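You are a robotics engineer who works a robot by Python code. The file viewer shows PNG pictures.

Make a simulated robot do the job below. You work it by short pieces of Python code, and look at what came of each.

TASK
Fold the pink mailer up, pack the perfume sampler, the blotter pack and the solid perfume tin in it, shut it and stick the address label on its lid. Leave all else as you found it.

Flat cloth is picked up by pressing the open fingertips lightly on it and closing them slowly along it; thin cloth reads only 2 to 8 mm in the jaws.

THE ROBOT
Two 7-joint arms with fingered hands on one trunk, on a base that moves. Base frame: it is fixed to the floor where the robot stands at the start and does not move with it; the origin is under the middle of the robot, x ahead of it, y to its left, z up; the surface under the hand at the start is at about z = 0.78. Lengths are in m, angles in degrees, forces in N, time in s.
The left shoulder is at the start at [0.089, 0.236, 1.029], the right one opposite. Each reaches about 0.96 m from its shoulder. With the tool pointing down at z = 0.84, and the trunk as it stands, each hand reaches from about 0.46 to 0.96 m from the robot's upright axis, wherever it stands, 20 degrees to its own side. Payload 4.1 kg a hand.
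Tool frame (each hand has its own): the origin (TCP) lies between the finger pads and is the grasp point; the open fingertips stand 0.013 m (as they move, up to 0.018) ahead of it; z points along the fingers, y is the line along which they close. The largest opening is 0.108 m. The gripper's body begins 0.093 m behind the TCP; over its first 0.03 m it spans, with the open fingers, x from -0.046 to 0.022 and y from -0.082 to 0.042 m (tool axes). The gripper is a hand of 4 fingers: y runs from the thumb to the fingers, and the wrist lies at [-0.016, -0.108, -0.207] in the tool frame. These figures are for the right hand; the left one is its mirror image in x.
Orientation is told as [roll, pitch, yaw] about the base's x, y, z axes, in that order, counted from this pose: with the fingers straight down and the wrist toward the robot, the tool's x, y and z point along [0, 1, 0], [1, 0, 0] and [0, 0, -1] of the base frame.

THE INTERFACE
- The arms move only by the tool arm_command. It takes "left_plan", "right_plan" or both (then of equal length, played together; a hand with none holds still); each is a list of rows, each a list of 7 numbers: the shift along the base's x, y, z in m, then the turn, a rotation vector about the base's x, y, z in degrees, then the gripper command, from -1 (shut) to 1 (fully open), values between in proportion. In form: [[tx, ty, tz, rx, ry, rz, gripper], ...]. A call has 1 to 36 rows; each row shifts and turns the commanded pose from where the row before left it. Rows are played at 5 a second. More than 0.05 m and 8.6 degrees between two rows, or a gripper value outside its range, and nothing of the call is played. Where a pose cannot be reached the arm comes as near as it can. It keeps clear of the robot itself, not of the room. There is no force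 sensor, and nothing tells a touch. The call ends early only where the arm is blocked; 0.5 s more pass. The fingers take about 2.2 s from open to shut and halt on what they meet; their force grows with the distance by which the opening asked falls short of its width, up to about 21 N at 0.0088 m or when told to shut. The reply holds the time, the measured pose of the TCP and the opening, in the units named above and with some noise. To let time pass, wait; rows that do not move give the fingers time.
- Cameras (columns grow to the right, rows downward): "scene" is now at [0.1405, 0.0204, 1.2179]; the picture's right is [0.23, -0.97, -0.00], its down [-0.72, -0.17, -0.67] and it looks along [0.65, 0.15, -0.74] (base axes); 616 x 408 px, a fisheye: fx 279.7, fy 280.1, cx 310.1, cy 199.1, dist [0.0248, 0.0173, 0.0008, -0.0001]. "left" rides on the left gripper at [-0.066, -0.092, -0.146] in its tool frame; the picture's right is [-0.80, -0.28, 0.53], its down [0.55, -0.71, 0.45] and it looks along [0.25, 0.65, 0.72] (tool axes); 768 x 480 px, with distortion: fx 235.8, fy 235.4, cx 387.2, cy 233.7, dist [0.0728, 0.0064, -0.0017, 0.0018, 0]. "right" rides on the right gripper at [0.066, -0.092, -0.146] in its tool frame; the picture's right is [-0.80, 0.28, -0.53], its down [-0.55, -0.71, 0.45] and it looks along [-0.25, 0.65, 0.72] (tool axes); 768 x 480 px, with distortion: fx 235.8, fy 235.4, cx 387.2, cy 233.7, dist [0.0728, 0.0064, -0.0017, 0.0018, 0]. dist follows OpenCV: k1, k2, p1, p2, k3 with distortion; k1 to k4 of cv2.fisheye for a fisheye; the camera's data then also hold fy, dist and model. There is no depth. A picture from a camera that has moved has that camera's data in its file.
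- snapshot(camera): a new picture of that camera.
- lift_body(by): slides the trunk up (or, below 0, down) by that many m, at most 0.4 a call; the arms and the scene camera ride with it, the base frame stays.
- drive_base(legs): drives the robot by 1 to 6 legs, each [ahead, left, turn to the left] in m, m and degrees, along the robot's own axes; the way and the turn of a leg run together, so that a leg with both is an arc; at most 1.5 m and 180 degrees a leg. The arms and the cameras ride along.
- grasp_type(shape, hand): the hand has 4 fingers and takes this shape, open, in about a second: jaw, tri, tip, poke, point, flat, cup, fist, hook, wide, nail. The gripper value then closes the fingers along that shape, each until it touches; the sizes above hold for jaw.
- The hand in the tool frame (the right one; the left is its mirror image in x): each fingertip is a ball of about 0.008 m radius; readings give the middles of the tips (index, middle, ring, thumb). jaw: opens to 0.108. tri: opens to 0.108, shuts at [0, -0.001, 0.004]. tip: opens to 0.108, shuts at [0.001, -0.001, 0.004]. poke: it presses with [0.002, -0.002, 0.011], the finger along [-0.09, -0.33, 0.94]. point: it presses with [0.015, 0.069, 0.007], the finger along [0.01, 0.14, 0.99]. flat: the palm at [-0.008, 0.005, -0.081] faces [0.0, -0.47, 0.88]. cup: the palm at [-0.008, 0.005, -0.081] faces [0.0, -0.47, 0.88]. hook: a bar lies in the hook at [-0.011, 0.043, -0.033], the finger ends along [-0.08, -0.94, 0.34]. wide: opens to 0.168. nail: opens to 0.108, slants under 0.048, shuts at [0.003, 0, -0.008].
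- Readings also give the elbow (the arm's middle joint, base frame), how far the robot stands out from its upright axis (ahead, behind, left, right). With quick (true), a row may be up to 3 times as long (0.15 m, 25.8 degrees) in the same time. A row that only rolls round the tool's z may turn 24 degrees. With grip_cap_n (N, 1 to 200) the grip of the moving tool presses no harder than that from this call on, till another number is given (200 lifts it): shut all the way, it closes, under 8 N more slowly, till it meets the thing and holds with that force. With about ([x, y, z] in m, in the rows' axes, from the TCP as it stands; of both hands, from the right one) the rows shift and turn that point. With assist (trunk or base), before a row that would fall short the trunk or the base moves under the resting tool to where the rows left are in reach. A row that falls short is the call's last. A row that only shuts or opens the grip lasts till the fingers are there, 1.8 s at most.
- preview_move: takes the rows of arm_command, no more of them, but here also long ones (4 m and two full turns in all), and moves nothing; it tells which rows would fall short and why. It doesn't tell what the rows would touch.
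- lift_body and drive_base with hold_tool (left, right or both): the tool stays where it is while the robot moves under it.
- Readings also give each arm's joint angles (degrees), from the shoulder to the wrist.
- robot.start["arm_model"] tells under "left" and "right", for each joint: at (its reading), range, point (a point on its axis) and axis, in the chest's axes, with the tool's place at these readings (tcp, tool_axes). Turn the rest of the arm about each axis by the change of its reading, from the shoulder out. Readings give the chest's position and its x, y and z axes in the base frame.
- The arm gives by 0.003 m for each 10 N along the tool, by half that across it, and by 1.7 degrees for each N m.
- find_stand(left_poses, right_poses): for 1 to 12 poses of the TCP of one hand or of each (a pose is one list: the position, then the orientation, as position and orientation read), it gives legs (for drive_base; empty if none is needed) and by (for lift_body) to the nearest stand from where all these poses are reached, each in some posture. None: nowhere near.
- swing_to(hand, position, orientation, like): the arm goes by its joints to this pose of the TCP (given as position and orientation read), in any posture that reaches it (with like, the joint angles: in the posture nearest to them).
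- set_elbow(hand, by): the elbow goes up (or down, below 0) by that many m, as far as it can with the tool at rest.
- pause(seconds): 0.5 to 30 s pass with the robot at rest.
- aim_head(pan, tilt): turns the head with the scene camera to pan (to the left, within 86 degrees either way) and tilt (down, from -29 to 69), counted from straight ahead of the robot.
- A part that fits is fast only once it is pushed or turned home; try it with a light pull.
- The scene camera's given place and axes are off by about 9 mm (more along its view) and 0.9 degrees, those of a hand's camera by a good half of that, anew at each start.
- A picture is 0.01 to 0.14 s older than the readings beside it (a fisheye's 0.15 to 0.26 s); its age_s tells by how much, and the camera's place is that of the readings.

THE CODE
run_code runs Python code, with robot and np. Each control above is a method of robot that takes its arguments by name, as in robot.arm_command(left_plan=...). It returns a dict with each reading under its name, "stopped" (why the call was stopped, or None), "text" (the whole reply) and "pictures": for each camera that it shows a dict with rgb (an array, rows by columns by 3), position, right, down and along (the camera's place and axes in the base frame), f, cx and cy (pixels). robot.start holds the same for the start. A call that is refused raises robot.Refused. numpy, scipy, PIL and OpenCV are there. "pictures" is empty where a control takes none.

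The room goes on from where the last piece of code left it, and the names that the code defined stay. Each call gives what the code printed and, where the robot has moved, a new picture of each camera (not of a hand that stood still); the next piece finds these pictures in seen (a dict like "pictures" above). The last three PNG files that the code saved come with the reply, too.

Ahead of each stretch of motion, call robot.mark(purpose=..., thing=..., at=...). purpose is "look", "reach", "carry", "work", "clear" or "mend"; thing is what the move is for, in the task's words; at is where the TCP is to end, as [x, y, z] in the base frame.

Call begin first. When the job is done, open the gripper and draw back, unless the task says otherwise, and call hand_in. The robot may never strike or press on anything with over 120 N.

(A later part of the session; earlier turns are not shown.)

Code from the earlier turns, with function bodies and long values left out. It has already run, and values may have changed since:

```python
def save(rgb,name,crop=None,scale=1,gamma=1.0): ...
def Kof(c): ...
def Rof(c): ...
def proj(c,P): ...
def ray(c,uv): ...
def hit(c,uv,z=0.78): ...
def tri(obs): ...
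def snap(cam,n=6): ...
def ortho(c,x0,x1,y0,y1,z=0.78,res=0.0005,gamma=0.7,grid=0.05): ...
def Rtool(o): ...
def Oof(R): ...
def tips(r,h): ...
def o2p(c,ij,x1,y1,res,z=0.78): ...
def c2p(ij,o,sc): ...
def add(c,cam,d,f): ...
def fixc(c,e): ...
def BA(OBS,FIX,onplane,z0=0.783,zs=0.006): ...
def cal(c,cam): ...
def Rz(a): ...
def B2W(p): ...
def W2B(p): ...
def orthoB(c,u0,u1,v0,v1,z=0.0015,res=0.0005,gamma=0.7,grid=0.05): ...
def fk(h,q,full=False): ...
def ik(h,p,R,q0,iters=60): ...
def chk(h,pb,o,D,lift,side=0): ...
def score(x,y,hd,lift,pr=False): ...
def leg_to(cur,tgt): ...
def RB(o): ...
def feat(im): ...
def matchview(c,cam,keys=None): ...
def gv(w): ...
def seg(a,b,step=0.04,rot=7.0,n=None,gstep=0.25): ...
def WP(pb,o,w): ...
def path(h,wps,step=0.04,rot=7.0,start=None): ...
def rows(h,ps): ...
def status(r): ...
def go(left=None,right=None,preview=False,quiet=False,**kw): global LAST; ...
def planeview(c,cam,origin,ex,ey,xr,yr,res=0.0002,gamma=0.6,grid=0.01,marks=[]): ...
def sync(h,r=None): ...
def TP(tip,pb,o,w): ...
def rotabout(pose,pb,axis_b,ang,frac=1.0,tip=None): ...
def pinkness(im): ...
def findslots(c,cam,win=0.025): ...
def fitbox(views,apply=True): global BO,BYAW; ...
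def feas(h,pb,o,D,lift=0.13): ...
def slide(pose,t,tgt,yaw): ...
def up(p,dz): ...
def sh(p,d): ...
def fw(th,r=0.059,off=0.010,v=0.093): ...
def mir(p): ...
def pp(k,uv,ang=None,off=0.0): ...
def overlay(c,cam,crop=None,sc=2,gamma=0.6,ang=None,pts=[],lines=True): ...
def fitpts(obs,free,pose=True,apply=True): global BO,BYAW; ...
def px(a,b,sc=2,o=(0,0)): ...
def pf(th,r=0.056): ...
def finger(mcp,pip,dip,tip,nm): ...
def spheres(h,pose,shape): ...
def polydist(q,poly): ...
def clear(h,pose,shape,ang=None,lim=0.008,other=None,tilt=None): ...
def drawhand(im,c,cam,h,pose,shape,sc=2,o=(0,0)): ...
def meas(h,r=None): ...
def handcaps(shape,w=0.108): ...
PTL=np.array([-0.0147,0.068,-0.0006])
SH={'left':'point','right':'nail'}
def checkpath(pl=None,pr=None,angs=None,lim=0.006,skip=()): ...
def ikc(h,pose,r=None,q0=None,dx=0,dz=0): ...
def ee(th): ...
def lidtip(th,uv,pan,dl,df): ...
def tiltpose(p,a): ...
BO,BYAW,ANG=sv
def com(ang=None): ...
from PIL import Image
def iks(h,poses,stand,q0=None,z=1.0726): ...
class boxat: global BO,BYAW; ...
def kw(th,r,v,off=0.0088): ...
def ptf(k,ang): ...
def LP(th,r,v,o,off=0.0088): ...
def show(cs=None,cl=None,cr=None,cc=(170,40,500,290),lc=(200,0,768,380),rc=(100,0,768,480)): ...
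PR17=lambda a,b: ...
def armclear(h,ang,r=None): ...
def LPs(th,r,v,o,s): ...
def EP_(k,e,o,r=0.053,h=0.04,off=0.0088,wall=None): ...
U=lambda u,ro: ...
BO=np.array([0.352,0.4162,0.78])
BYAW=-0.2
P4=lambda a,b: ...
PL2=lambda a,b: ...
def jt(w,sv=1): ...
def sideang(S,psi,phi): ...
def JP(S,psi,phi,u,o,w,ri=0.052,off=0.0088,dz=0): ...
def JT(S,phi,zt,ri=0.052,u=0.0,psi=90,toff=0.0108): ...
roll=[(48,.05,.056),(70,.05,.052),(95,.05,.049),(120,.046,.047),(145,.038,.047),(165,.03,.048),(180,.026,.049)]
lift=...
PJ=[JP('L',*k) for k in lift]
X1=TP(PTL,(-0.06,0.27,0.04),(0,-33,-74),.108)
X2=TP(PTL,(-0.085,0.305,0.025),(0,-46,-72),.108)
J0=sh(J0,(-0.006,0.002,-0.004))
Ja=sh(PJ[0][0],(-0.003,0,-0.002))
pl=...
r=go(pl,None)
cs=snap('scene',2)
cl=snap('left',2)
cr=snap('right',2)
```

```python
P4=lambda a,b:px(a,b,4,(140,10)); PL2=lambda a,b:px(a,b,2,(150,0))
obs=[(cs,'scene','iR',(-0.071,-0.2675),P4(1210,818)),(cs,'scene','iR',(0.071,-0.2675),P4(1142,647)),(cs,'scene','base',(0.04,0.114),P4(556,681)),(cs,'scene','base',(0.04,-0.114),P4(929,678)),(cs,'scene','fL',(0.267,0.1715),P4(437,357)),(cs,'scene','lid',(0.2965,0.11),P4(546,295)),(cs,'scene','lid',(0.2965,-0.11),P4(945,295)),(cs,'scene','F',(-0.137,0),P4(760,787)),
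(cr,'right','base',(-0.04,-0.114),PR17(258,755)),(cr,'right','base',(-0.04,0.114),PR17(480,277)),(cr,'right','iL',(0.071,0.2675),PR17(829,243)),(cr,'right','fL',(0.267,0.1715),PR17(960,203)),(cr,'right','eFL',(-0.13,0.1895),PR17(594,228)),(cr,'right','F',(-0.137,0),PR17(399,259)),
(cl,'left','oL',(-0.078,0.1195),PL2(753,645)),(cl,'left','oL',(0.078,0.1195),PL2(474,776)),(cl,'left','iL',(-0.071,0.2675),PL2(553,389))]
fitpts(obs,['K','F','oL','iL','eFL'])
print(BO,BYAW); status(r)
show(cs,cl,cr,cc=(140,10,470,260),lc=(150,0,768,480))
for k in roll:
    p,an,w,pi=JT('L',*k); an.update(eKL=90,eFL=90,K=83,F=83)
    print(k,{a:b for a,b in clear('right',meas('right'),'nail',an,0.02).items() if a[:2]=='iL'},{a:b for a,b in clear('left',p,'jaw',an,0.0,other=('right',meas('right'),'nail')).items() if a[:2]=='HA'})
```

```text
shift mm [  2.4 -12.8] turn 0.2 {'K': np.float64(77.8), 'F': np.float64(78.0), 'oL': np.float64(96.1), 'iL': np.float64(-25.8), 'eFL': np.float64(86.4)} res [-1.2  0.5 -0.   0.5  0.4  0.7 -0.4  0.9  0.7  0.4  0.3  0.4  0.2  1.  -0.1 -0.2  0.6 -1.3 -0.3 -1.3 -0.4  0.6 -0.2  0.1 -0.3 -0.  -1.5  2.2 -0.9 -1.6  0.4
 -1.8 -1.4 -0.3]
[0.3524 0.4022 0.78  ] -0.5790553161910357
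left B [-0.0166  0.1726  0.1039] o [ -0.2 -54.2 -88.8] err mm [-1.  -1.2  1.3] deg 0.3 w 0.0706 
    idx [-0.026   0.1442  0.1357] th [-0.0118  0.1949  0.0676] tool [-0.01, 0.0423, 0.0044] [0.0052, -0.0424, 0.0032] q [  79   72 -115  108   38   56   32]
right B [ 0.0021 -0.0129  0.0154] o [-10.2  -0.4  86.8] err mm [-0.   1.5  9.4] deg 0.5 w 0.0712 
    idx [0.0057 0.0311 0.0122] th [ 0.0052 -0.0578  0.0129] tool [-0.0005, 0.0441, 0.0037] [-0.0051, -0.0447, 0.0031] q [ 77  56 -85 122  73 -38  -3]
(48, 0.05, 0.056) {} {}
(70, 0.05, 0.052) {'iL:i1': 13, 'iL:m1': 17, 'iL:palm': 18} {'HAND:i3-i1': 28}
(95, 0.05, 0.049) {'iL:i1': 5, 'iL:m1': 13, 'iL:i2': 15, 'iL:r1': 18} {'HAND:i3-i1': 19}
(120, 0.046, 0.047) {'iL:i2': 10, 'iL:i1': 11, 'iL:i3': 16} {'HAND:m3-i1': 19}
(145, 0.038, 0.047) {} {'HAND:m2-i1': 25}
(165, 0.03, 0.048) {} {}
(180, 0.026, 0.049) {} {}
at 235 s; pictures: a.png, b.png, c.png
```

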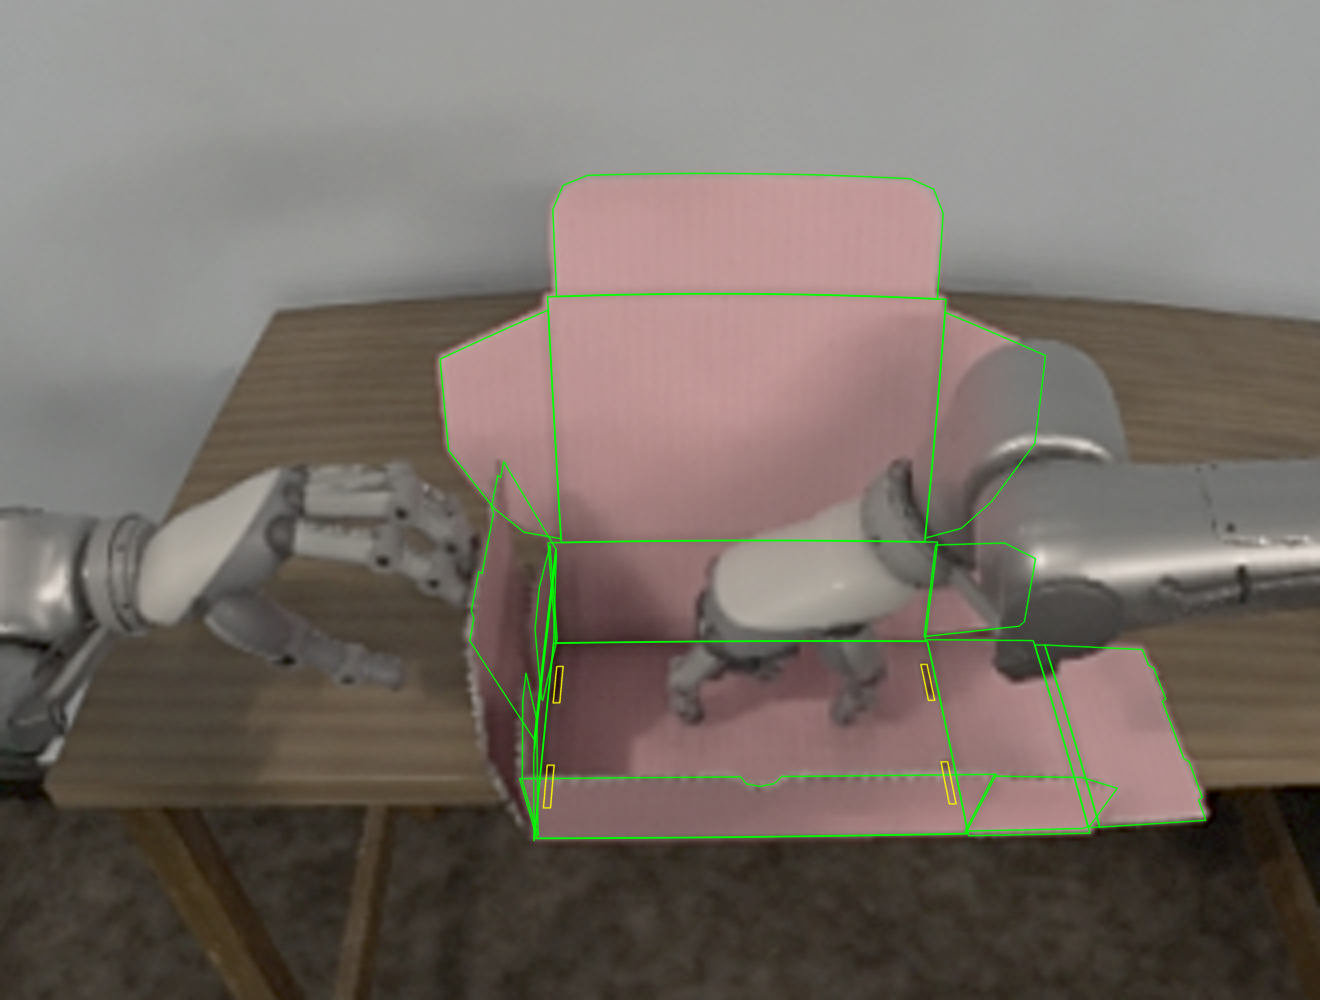

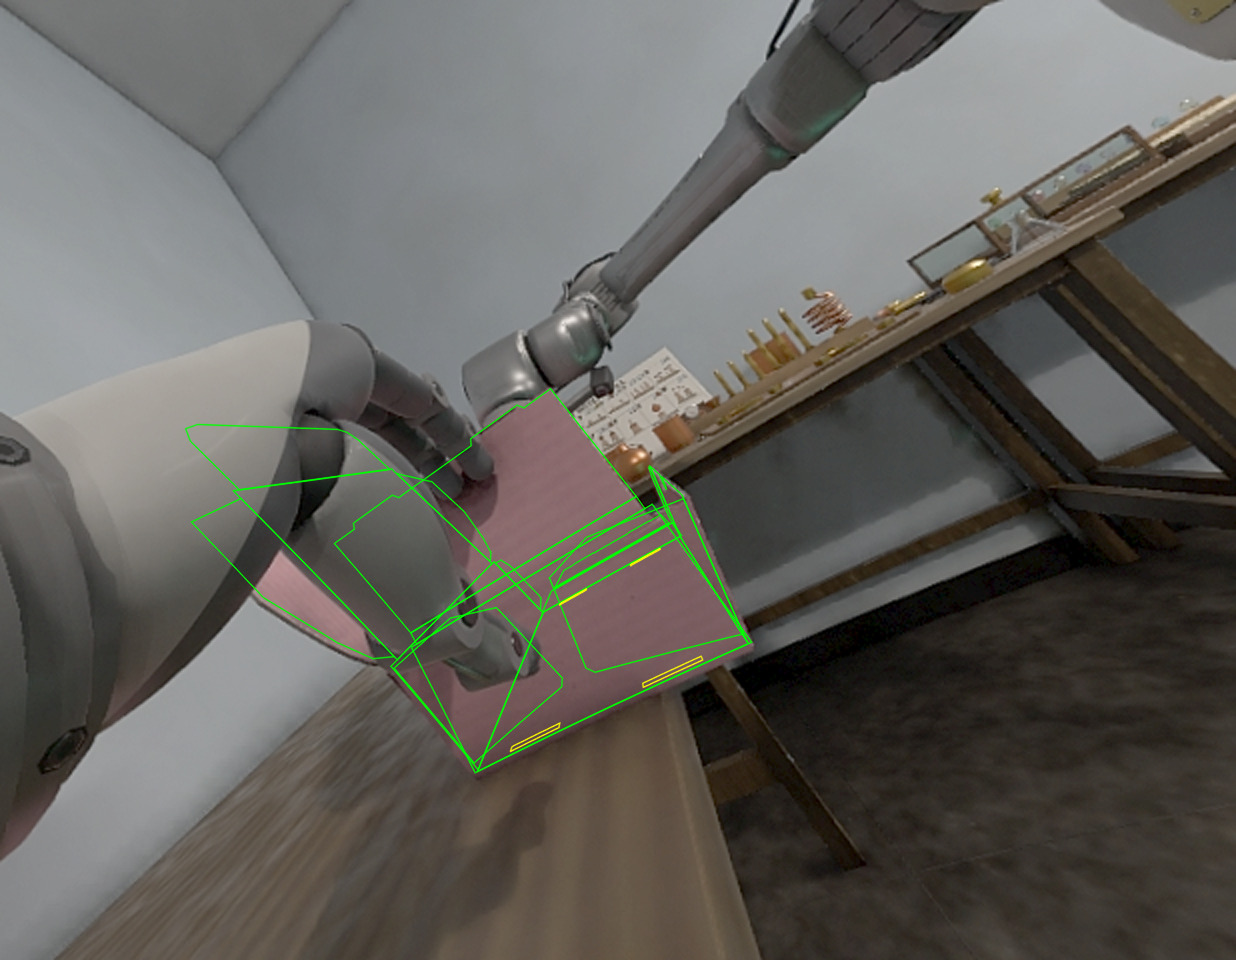

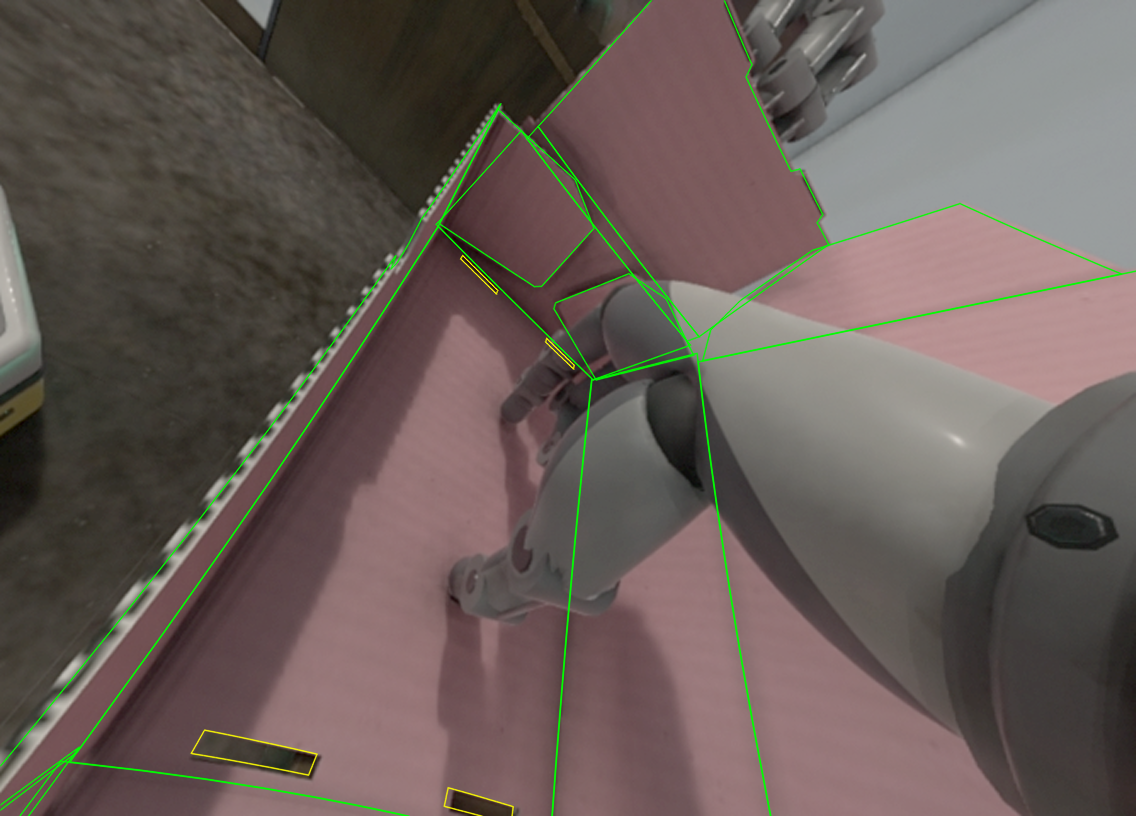

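```python
ANG.update(oL=78,sL=4,iL=4)
w1=JP('L',88,4,0,(0,-54,-90),.07,.056)[0]; w2=JP('L',93,22,0,(0,-55,-90),.071,.056)[0]
w3=JT('L',48,.052,.056)[0]; w4=JT('L',72,.052,.052)[0]
pl=path('left',[w1+[dict(n=1)],w2+[dict(n=3)],w3+[dict(n=3)],w4+[dict(n=3)]])
robot.mark(purpose='work',thing='pink mailer left side wall (roll over)',at=pl[-1][0].tolist())
r=go(pl,None); print(r['left_fingertips'])
ANG.update(sideang('L',91,70)); ANG.update(eKL=92,eFL=92)
cs=snap('scene',2); cl=snap('left',2); cr=snap('right',2)
show(cs,cl,cr,cc=(140,10,470,260),lc=(150,0,768,480))
```

```text
left B [-0.0104  0.1014  0.0822] o [  0.3 -40.  -90.2] err mm [-0.4 -0.3  1.5] deg 0.2 w 0.0652 
    idx [-0.0191  0.0684  0.1053] th [-0.0065  0.1322  0.0533] tool [-0.0085, 0.0402, 0.0035] [0.0038, -0.0422, 0.0024] q [  87   65 -117  112   38   37   33]
right B [ 0.0023 -0.0126  0.015 ] o [-10.2  -0.5  86.7] err mm [0.2 1.8 9. ] deg 0.6 w 0.0712 
    idx [0.0046 0.0302 0.0121] th [ 0.0053 -0.0575  0.0125] tool [0.0008, 0.0428, 0.0032] [-0.0051, -0.0447, 0.0031] q [ 76  56 -85 122  72 -38  -3]
[[-0.0085, 0.0402, 0.0035], [0.0099, 0.0387, 0.0043], [0.0269, 0.0406, 0.0008], [0.0038, -0.0422, 0.0024]]
at 237 s; pictures: scene, left, a.png, b.png, c.png
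```

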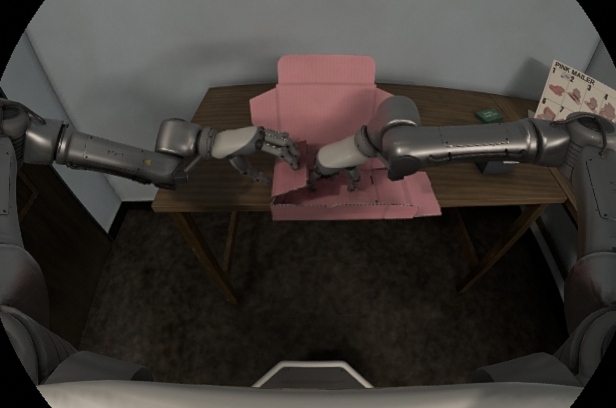

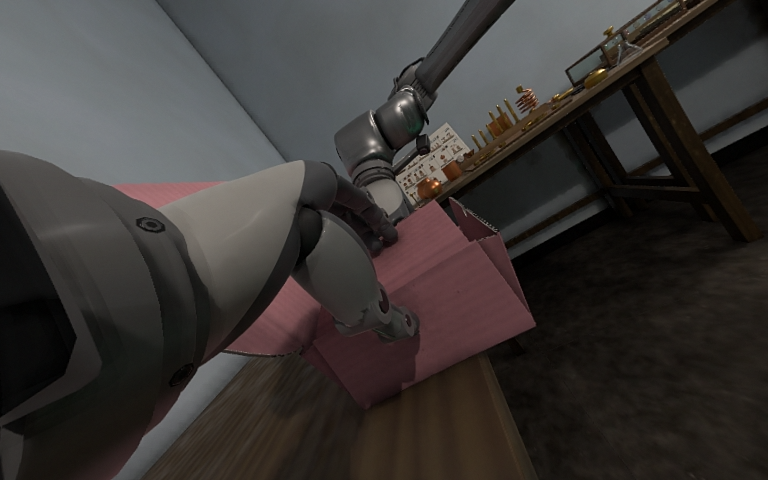

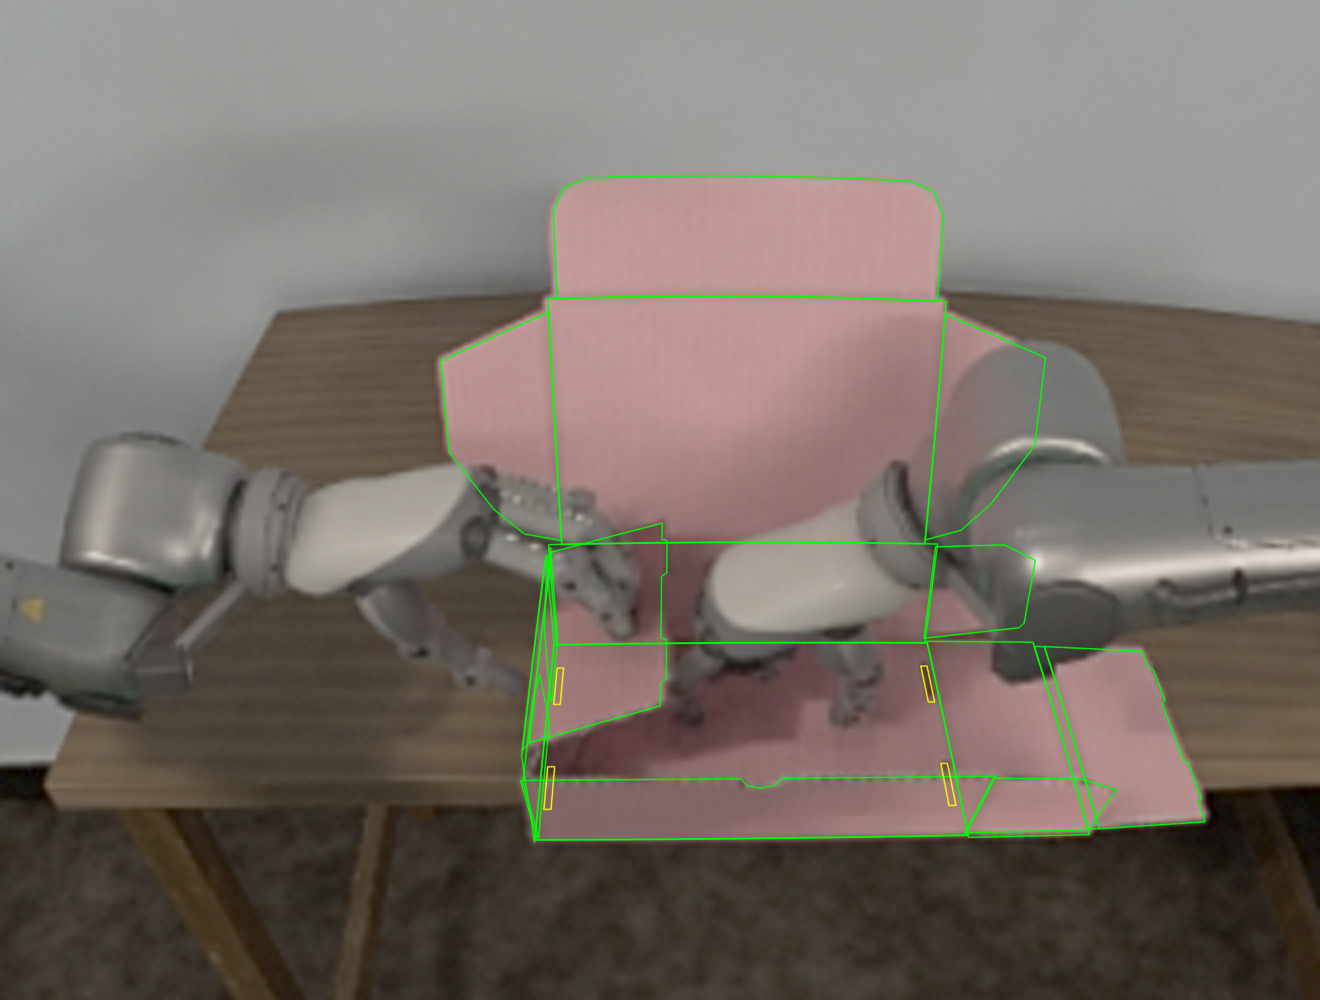

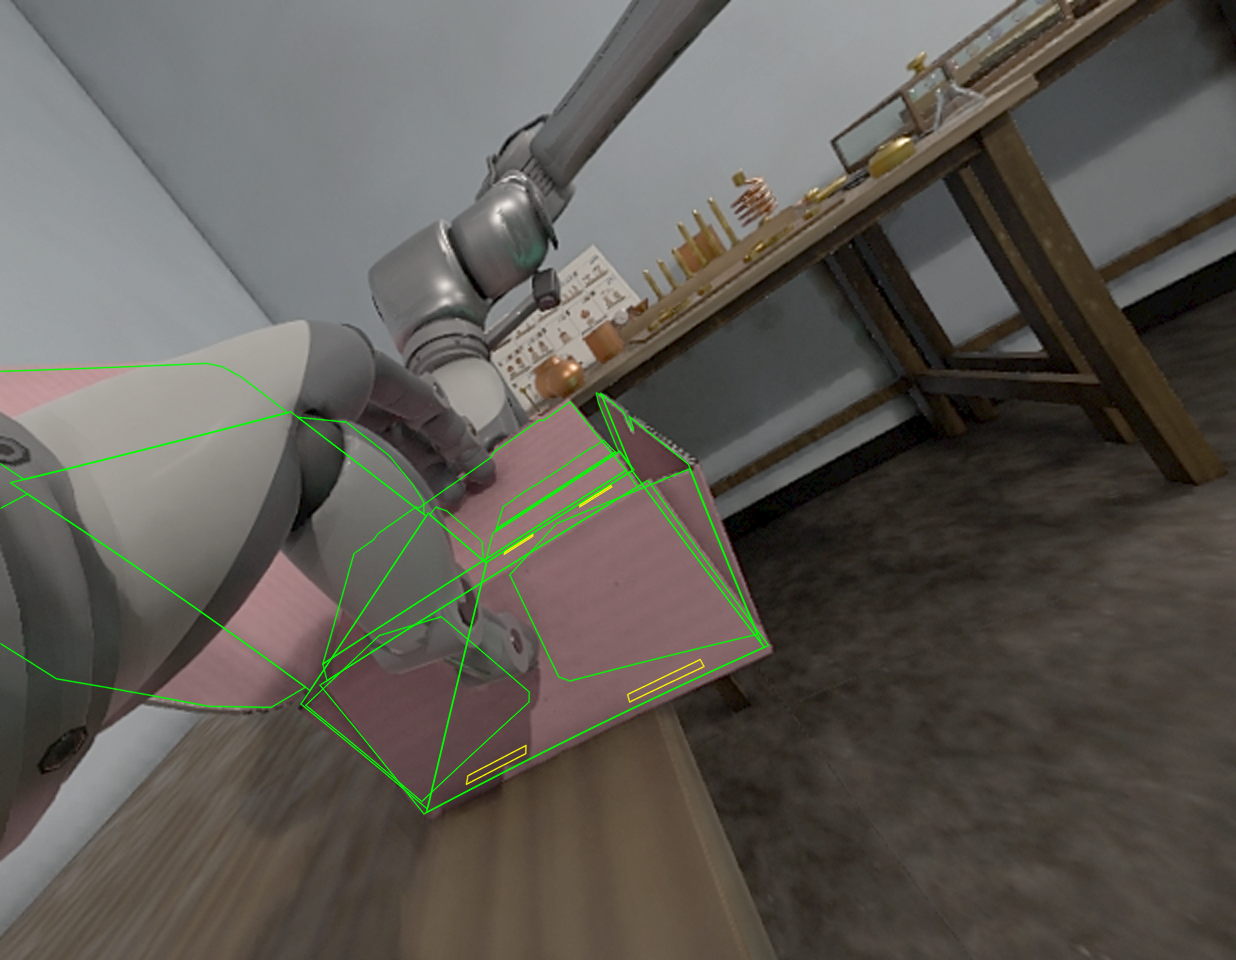

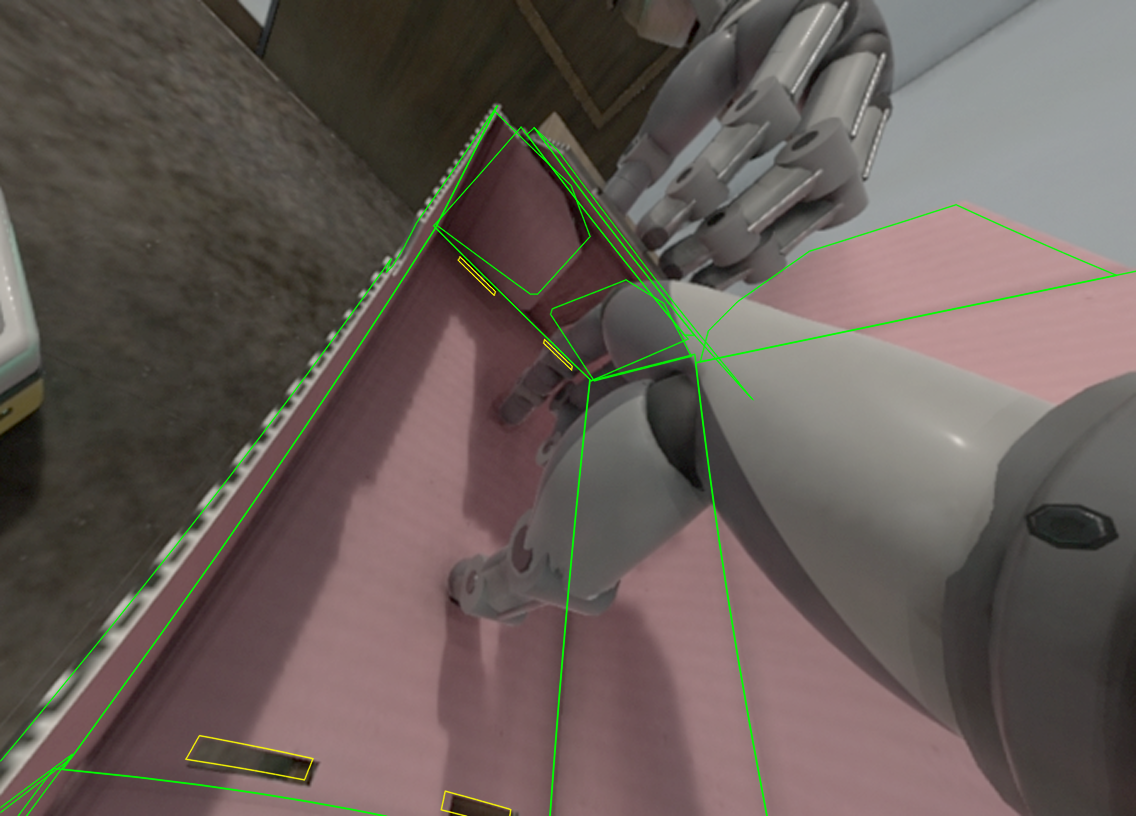

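```python
save(cr['rgb'],'b.png',crop=(330,40,560,260),scale=5,gamma=0.5)
w5=JT('L',100,.05,.049,psi=89)[0]
pl=path('left',[w5+[dict(n=4)]])
robot.mark(purpose='work',thing='pink mailer left side wall (roll over)',at=pl[-1][0].tolist())
r=go(pl,None); print(r['left_fingertips'])
ANG.update(sideang('L',90,98)); ANG.update(eKL=100,eFL=100,F=84,K=84)
cs=snap('scene',2); cl=snap('left',2); cr=snap('right',2)
show(cs,None,None,cc=(200,60,420,240)); Image.fromarray(overlay(cr,'right',crop=(330,40,560,260),sc=5,gamma=0.5)).save('c.png')
```

```text
left B [-0.0126  0.0983  0.0717] o [  0.2 -24.6 -90. ] err mm [-2.6 -1.5  4. ] deg 0.5 w 0.057 
    idx [-0.022   0.0639  0.0832] th [-0.0085  0.1298  0.0544] tool [-0.0094, 0.0361, 0.0038] [0.0041, -0.0359, 0.0026] q [  99   62 -126  113   32   27   44]
right B [ 0.002  -0.0124  0.0149] o [-10.3  -0.7  86.9] err mm [-0.1  2.   8.9] deg 0.8 w 0.0708 
    idx [0.0051 0.0296 0.0113] th [ 0.0047 -0.0564  0.0137] tool [-0.0001, 0.042, 0.0042] [-0.0049, -0.0438, 0.0016] q [ 76  56 -85 122  73 -37  -3]
[[-0.0094, 0.0361, 0.0038], [0.0105, 0.0358, 0.0038], [0.0276, 0.0374, 0.0003], [0.0041, -0.0359, 0.0026]]
at 239 s; pictures: scene, left, b.png, a.png, c.png
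```

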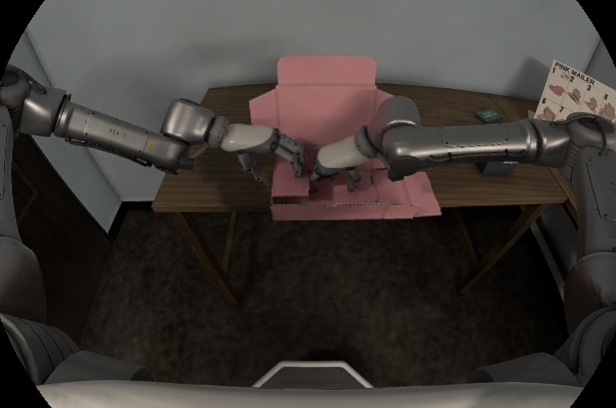

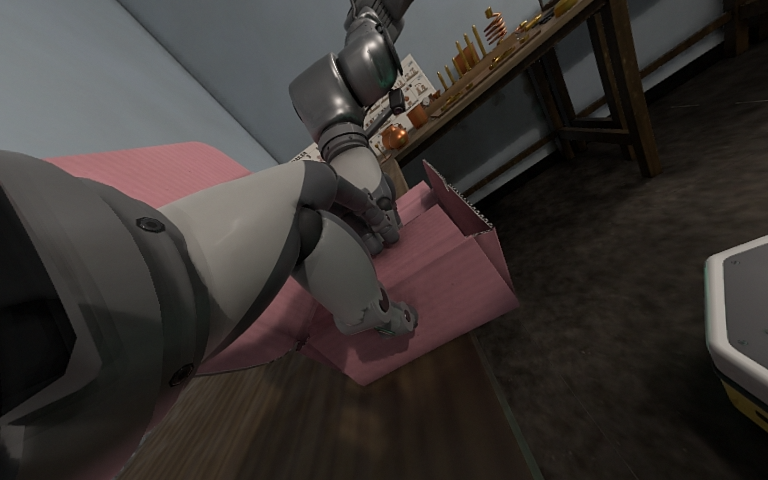

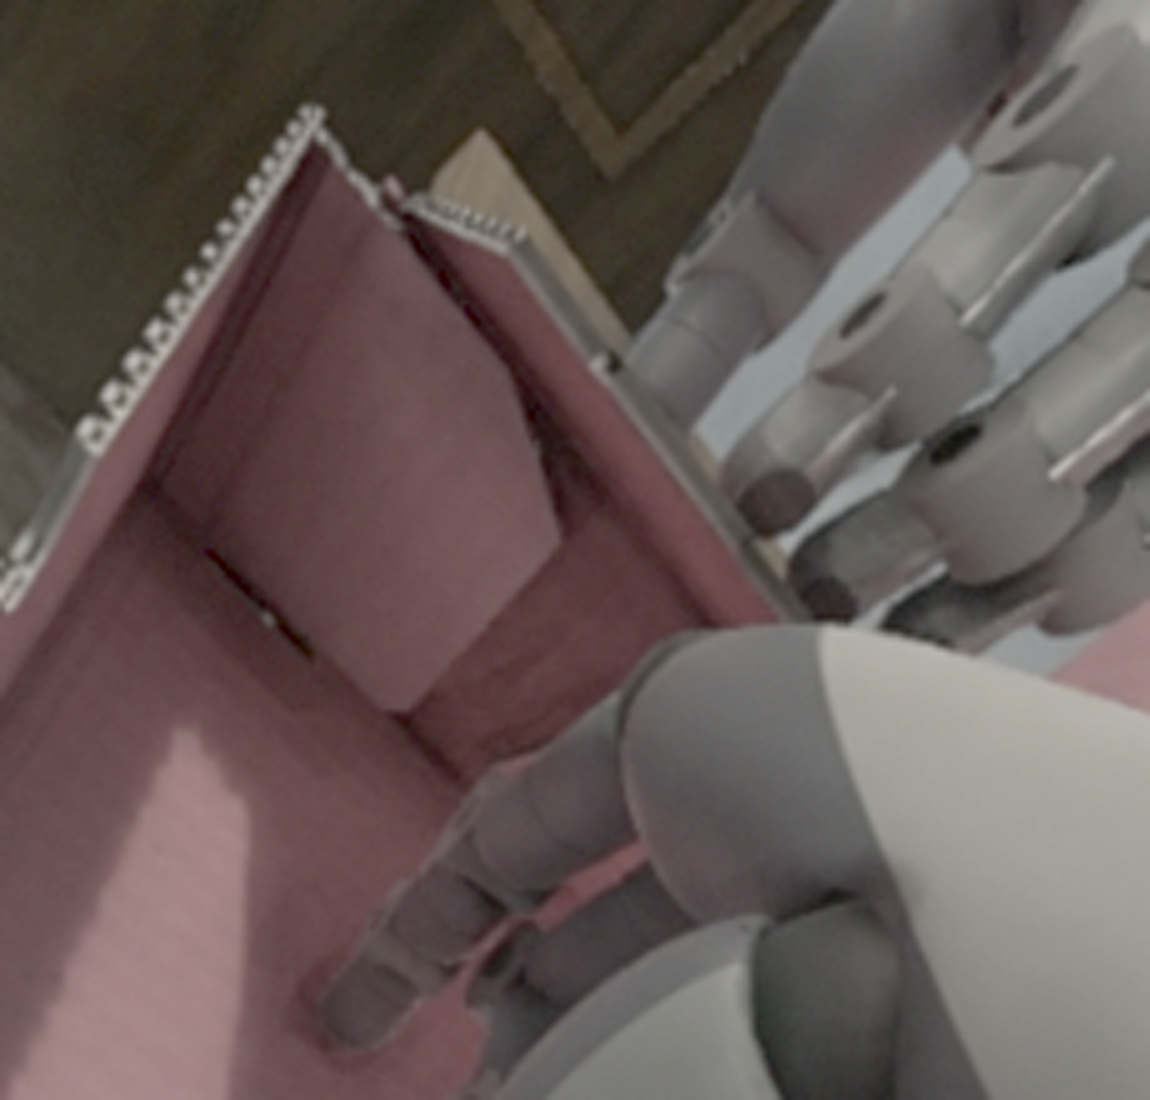

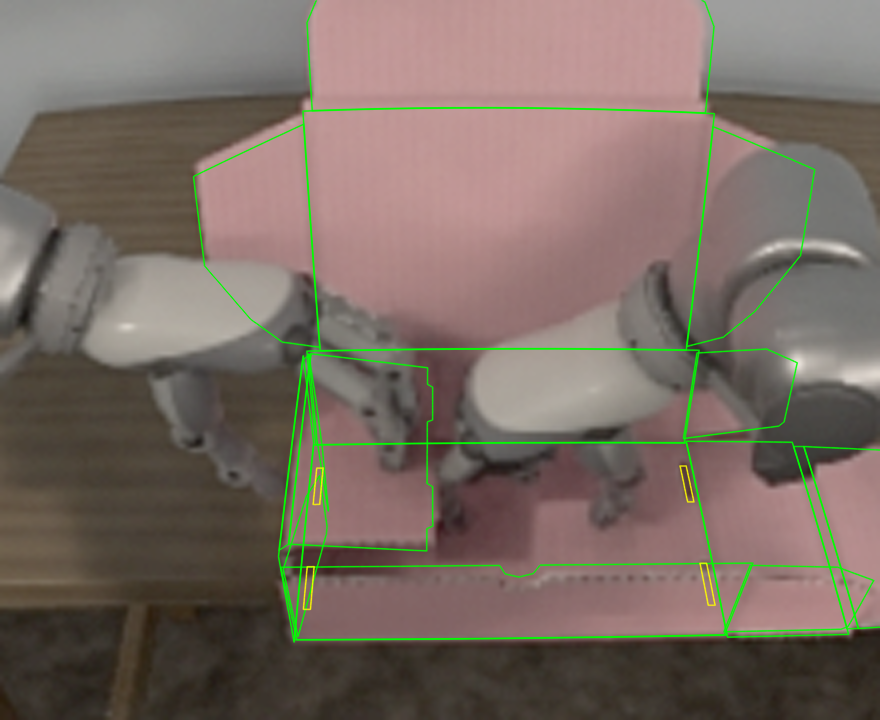

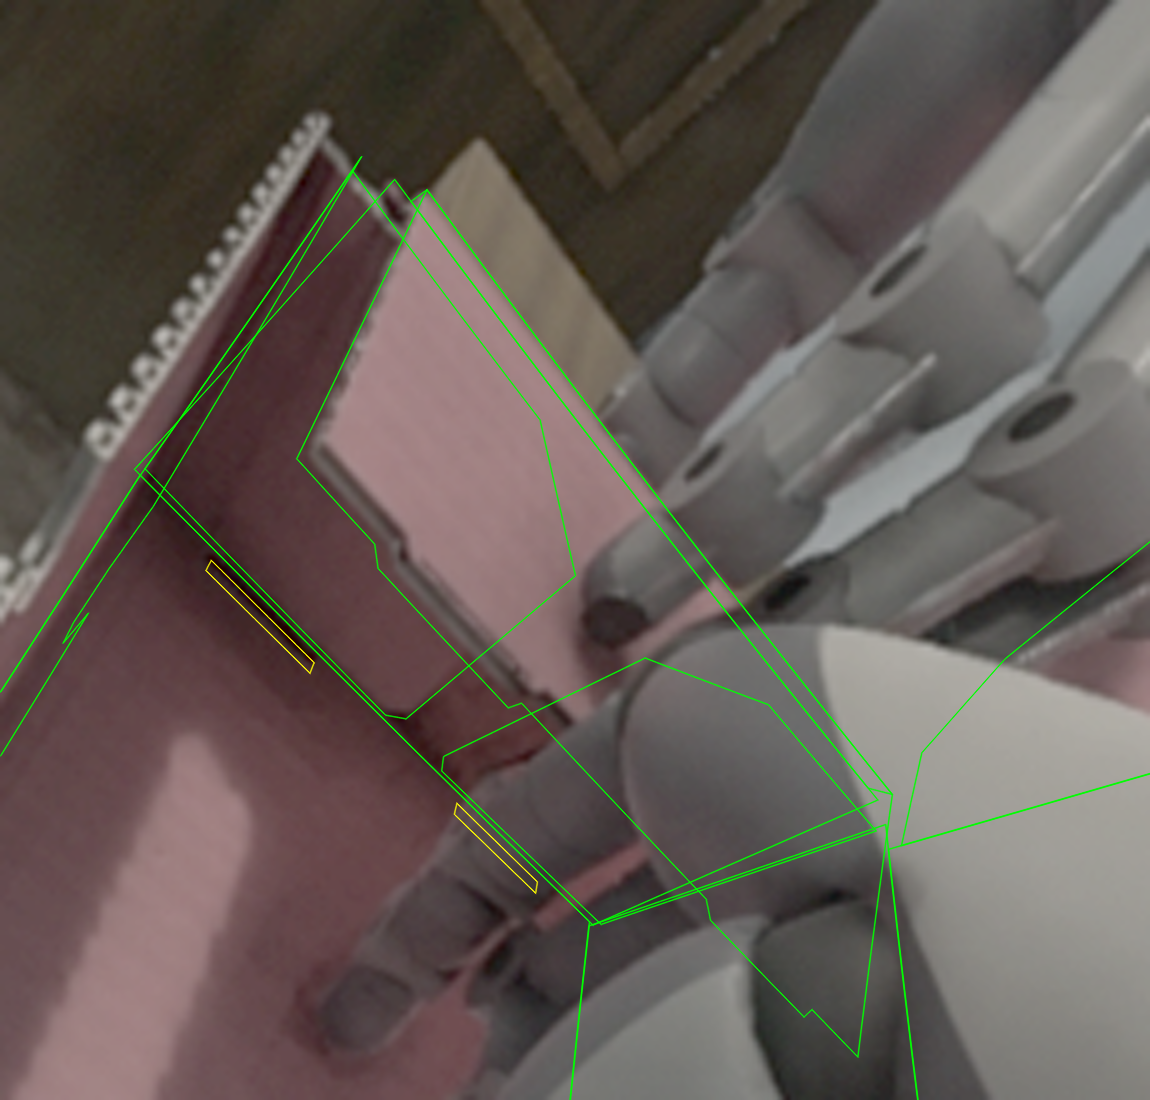

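```python
w6=JT('L',124,.046,.048,psi=88.5)[0]; w7=JT('L',146,.039,.048,psi=88.5)[0]
pl=path('left',[w6+[dict(n=4)],w7+[dict(n=4)]])
robot.mark(purpose='work',thing='pink mailer left side wall (roll over)',at=pl[-1][0].tolist())
r=go(pl,None); print(r['left_fingertips'])
ANG.update(sideang('L',89,142)); ANG.update(eKL=92,eFL=92,F=82,K=82)
cs=snap('scene',2); cl=snap('left',2); cr=snap('right',2)
show(cs,cl,None,cc=(200,60,420,240),lc=(250,100,650,450)); Image.fromarray(overlay(cr,'right',crop=(330,40,560,260),sc=5,gamma=0.5)).save('c.png')
```

```text
time: 240.7
left_position: [0.3462, 0.5006, 0.8578]
left_orientation: [-0.1, -10.6, -90.6]
left_grip_width: 0.0413
left_shape: jaw
left_fingertips: [[-0.0076, 0.028, 0.0038], [0.0096, 0.0301, 0.0044], [0.0272, 0.0259, 0.0001], [0.0022, -0.0245, 0.0017]]
left_joint angles: [113.0, 54.8, -137.8, 112.7, 28.6, 23.6, 54.8]
left_elbow: [0.1892, 0.8444, 1.2588]
right_position: [0.3566, 0.3903, 0.7939]
right_orientation: [-10.6, -0.8, 86.3]
right_grip_width: 0.0697
right_shape: nail
right_fingertips: [[0.0008, 0.0382, 0.0035], [-0.0099, -0.0041, -0.0512], [-0.0271, -0.0077, -0.0581], [-0.004, -0.0404, 0.0024]]
right_joint angles: [76.5, 55.7, -84.9, 121.9, 72.5, -37.2, -3.4]
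right_elbow: [0.1804, -0
left B [-0.0072  0.0983  0.0778] o [ -0.1 -10.6 -90. ] err mm [ 2.8 -7.4 34.1] deg 7.2 w 0.0413 
    idx [-0.0148  0.0701  0.0792] th [-0.005   0.1221  0.0716] tool [-0.0076, 0.028, 0.0038] [0.0022, -0.0245, 0.0017] q [ 113   55 -138  113   29   24   55]
right B [ 0.0043 -0.0119  0.0139] o [-10.6  -0.8  86.9] err mm [2.2 2.5 7.9] deg 1.0 w 0.0697 
    idx [0.0062 0.0263 0.0108] th [ 0.0065 -0.0524  0.0117] tool [0.0008, 0.0382, 0.0035] [-0.004, -0.0404, 0.0024] q [ 76  56 -85 122  72 -37  -3]
STOPPED stopped in row 8 (left hand): the arm was blocked; the commanded pose is now the measured one
[[-0.0076, 0.028, 0.0038], [0.0096, 0.0301, 0.0044], [0.0272, 0.0259, 0.0001], [0.0022, -0.0245, 0.0017]]
at 241 s; pictures: scene, left, a.png, b.png, c.png
```

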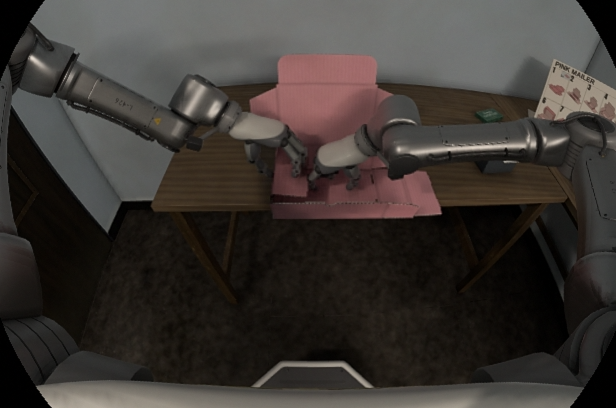

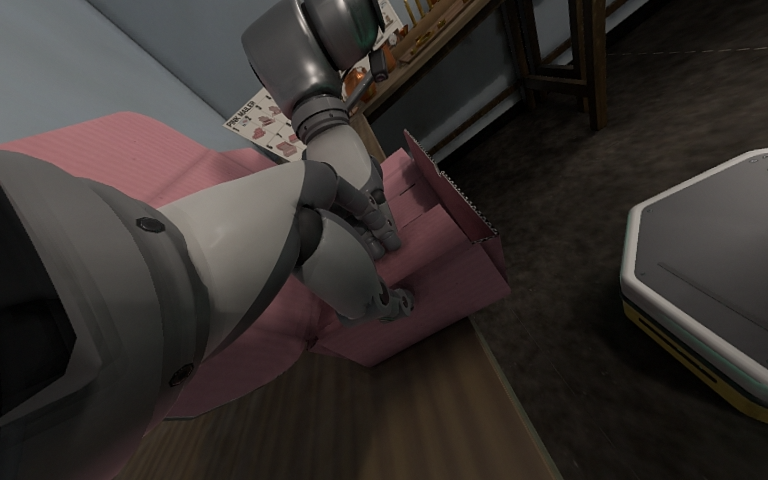

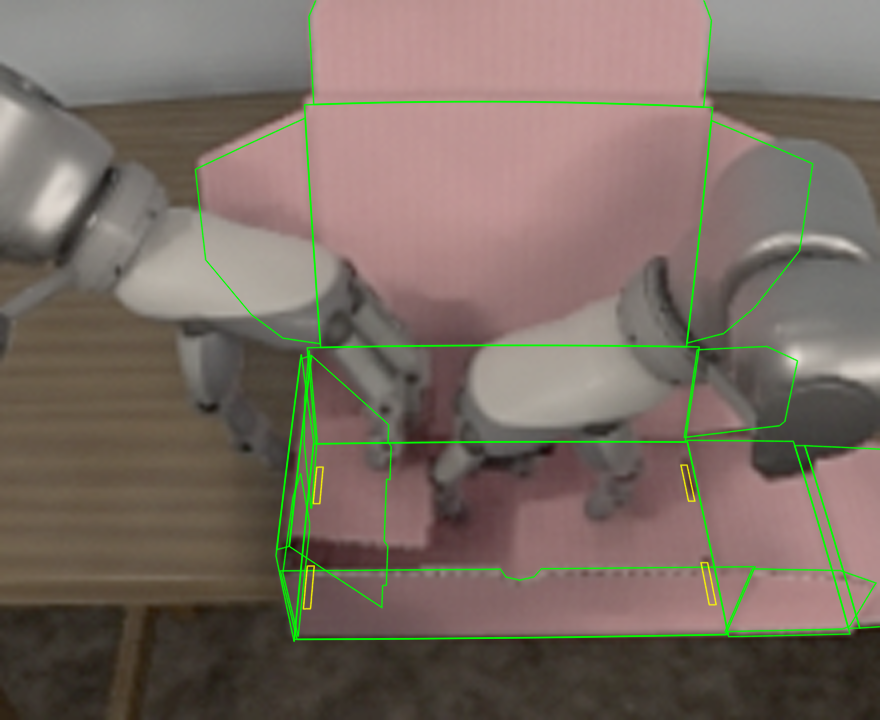

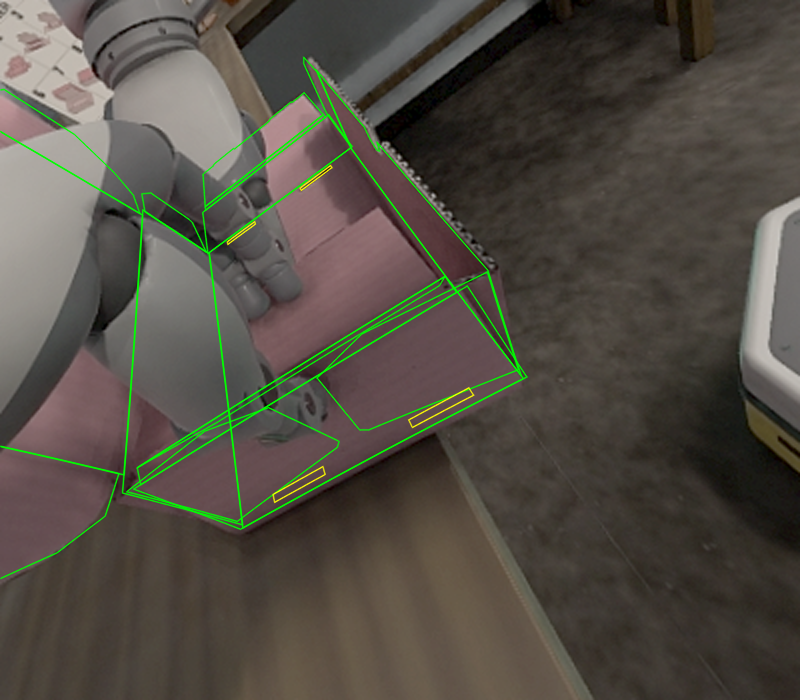

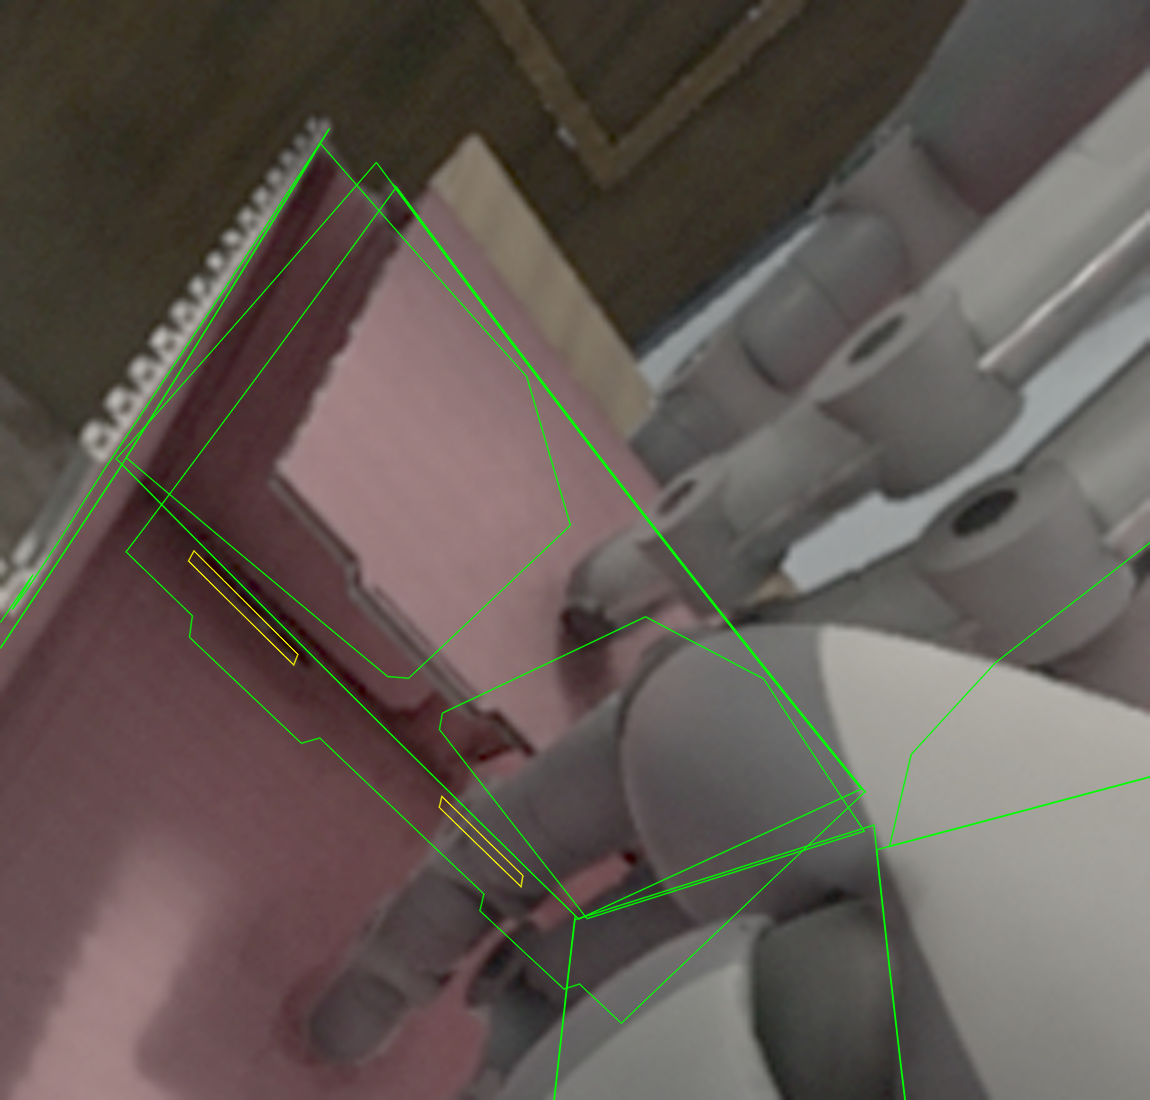

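```python
print(r['text'][-900:])
sync('left')
cs=snap('scene',4); cl=snap('left',4); cr=snap('right',4)
ANG.update(sideang('L',90,100))
save(cs['rgb'],'a.png',crop=(255,130,375,225),scale=10,gamma=0.6); save(cl['rgb'],'b.png',crop=(280,130,530,380),scale=4.5,gamma=0.55); save(cr['rgb'],'c.png',crop=(330,40,560,260),scale=5,gamma=0.5)
```

```text
angles: [113.0, 54.8, -137.8, 112.7, 28.6, 23.6, 54.8]
left_elbow: [0.1892, 0.8444, 1.2588]
right_position: [0.3566, 0.3903, 0.7939]
right_orientation: [-10.6, -0.8, 86.3]
right_grip_width: 0.0697
right_shape: nail
right_fingertips: [[0.0008, 0.0382, 0.0035], [-0.0099, -0.0041, -0.0512], [-0.0271, -0.0077, -0.0581], [-0.004, -0.0404, 0.0024]]
right_joint angles: [76.5, 55.7, -84.9, 121.9, 72.5, -37.2, -3.4]
right_elbow: [0.1804, -0.0221, 1.0811]
left joints allow a turn about the tool's z of: [360.0, -160.0]
trunk travel left (down, up): [-0.576, 0.364]
robot x, y, heading: [-0.2106, 0.4425, -0.8]
stands out: [0.621, 0.289, 0.488, 0.534]
chest position: [-0.2084, 0.4465, 1.0677]
chest axes: [[0.9998, -0.0201, -0.0032], [0.0201, 0.9998, -0.0007], [0.0032, 0.0006, 1.0]]
head pan, tilt: [0.0, 48.1]
stopped in row 8 (left hand): the arm was blocked; the commanded pose is now the measured one
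at 241 s; pictures: a.png, b.png, c.png
```

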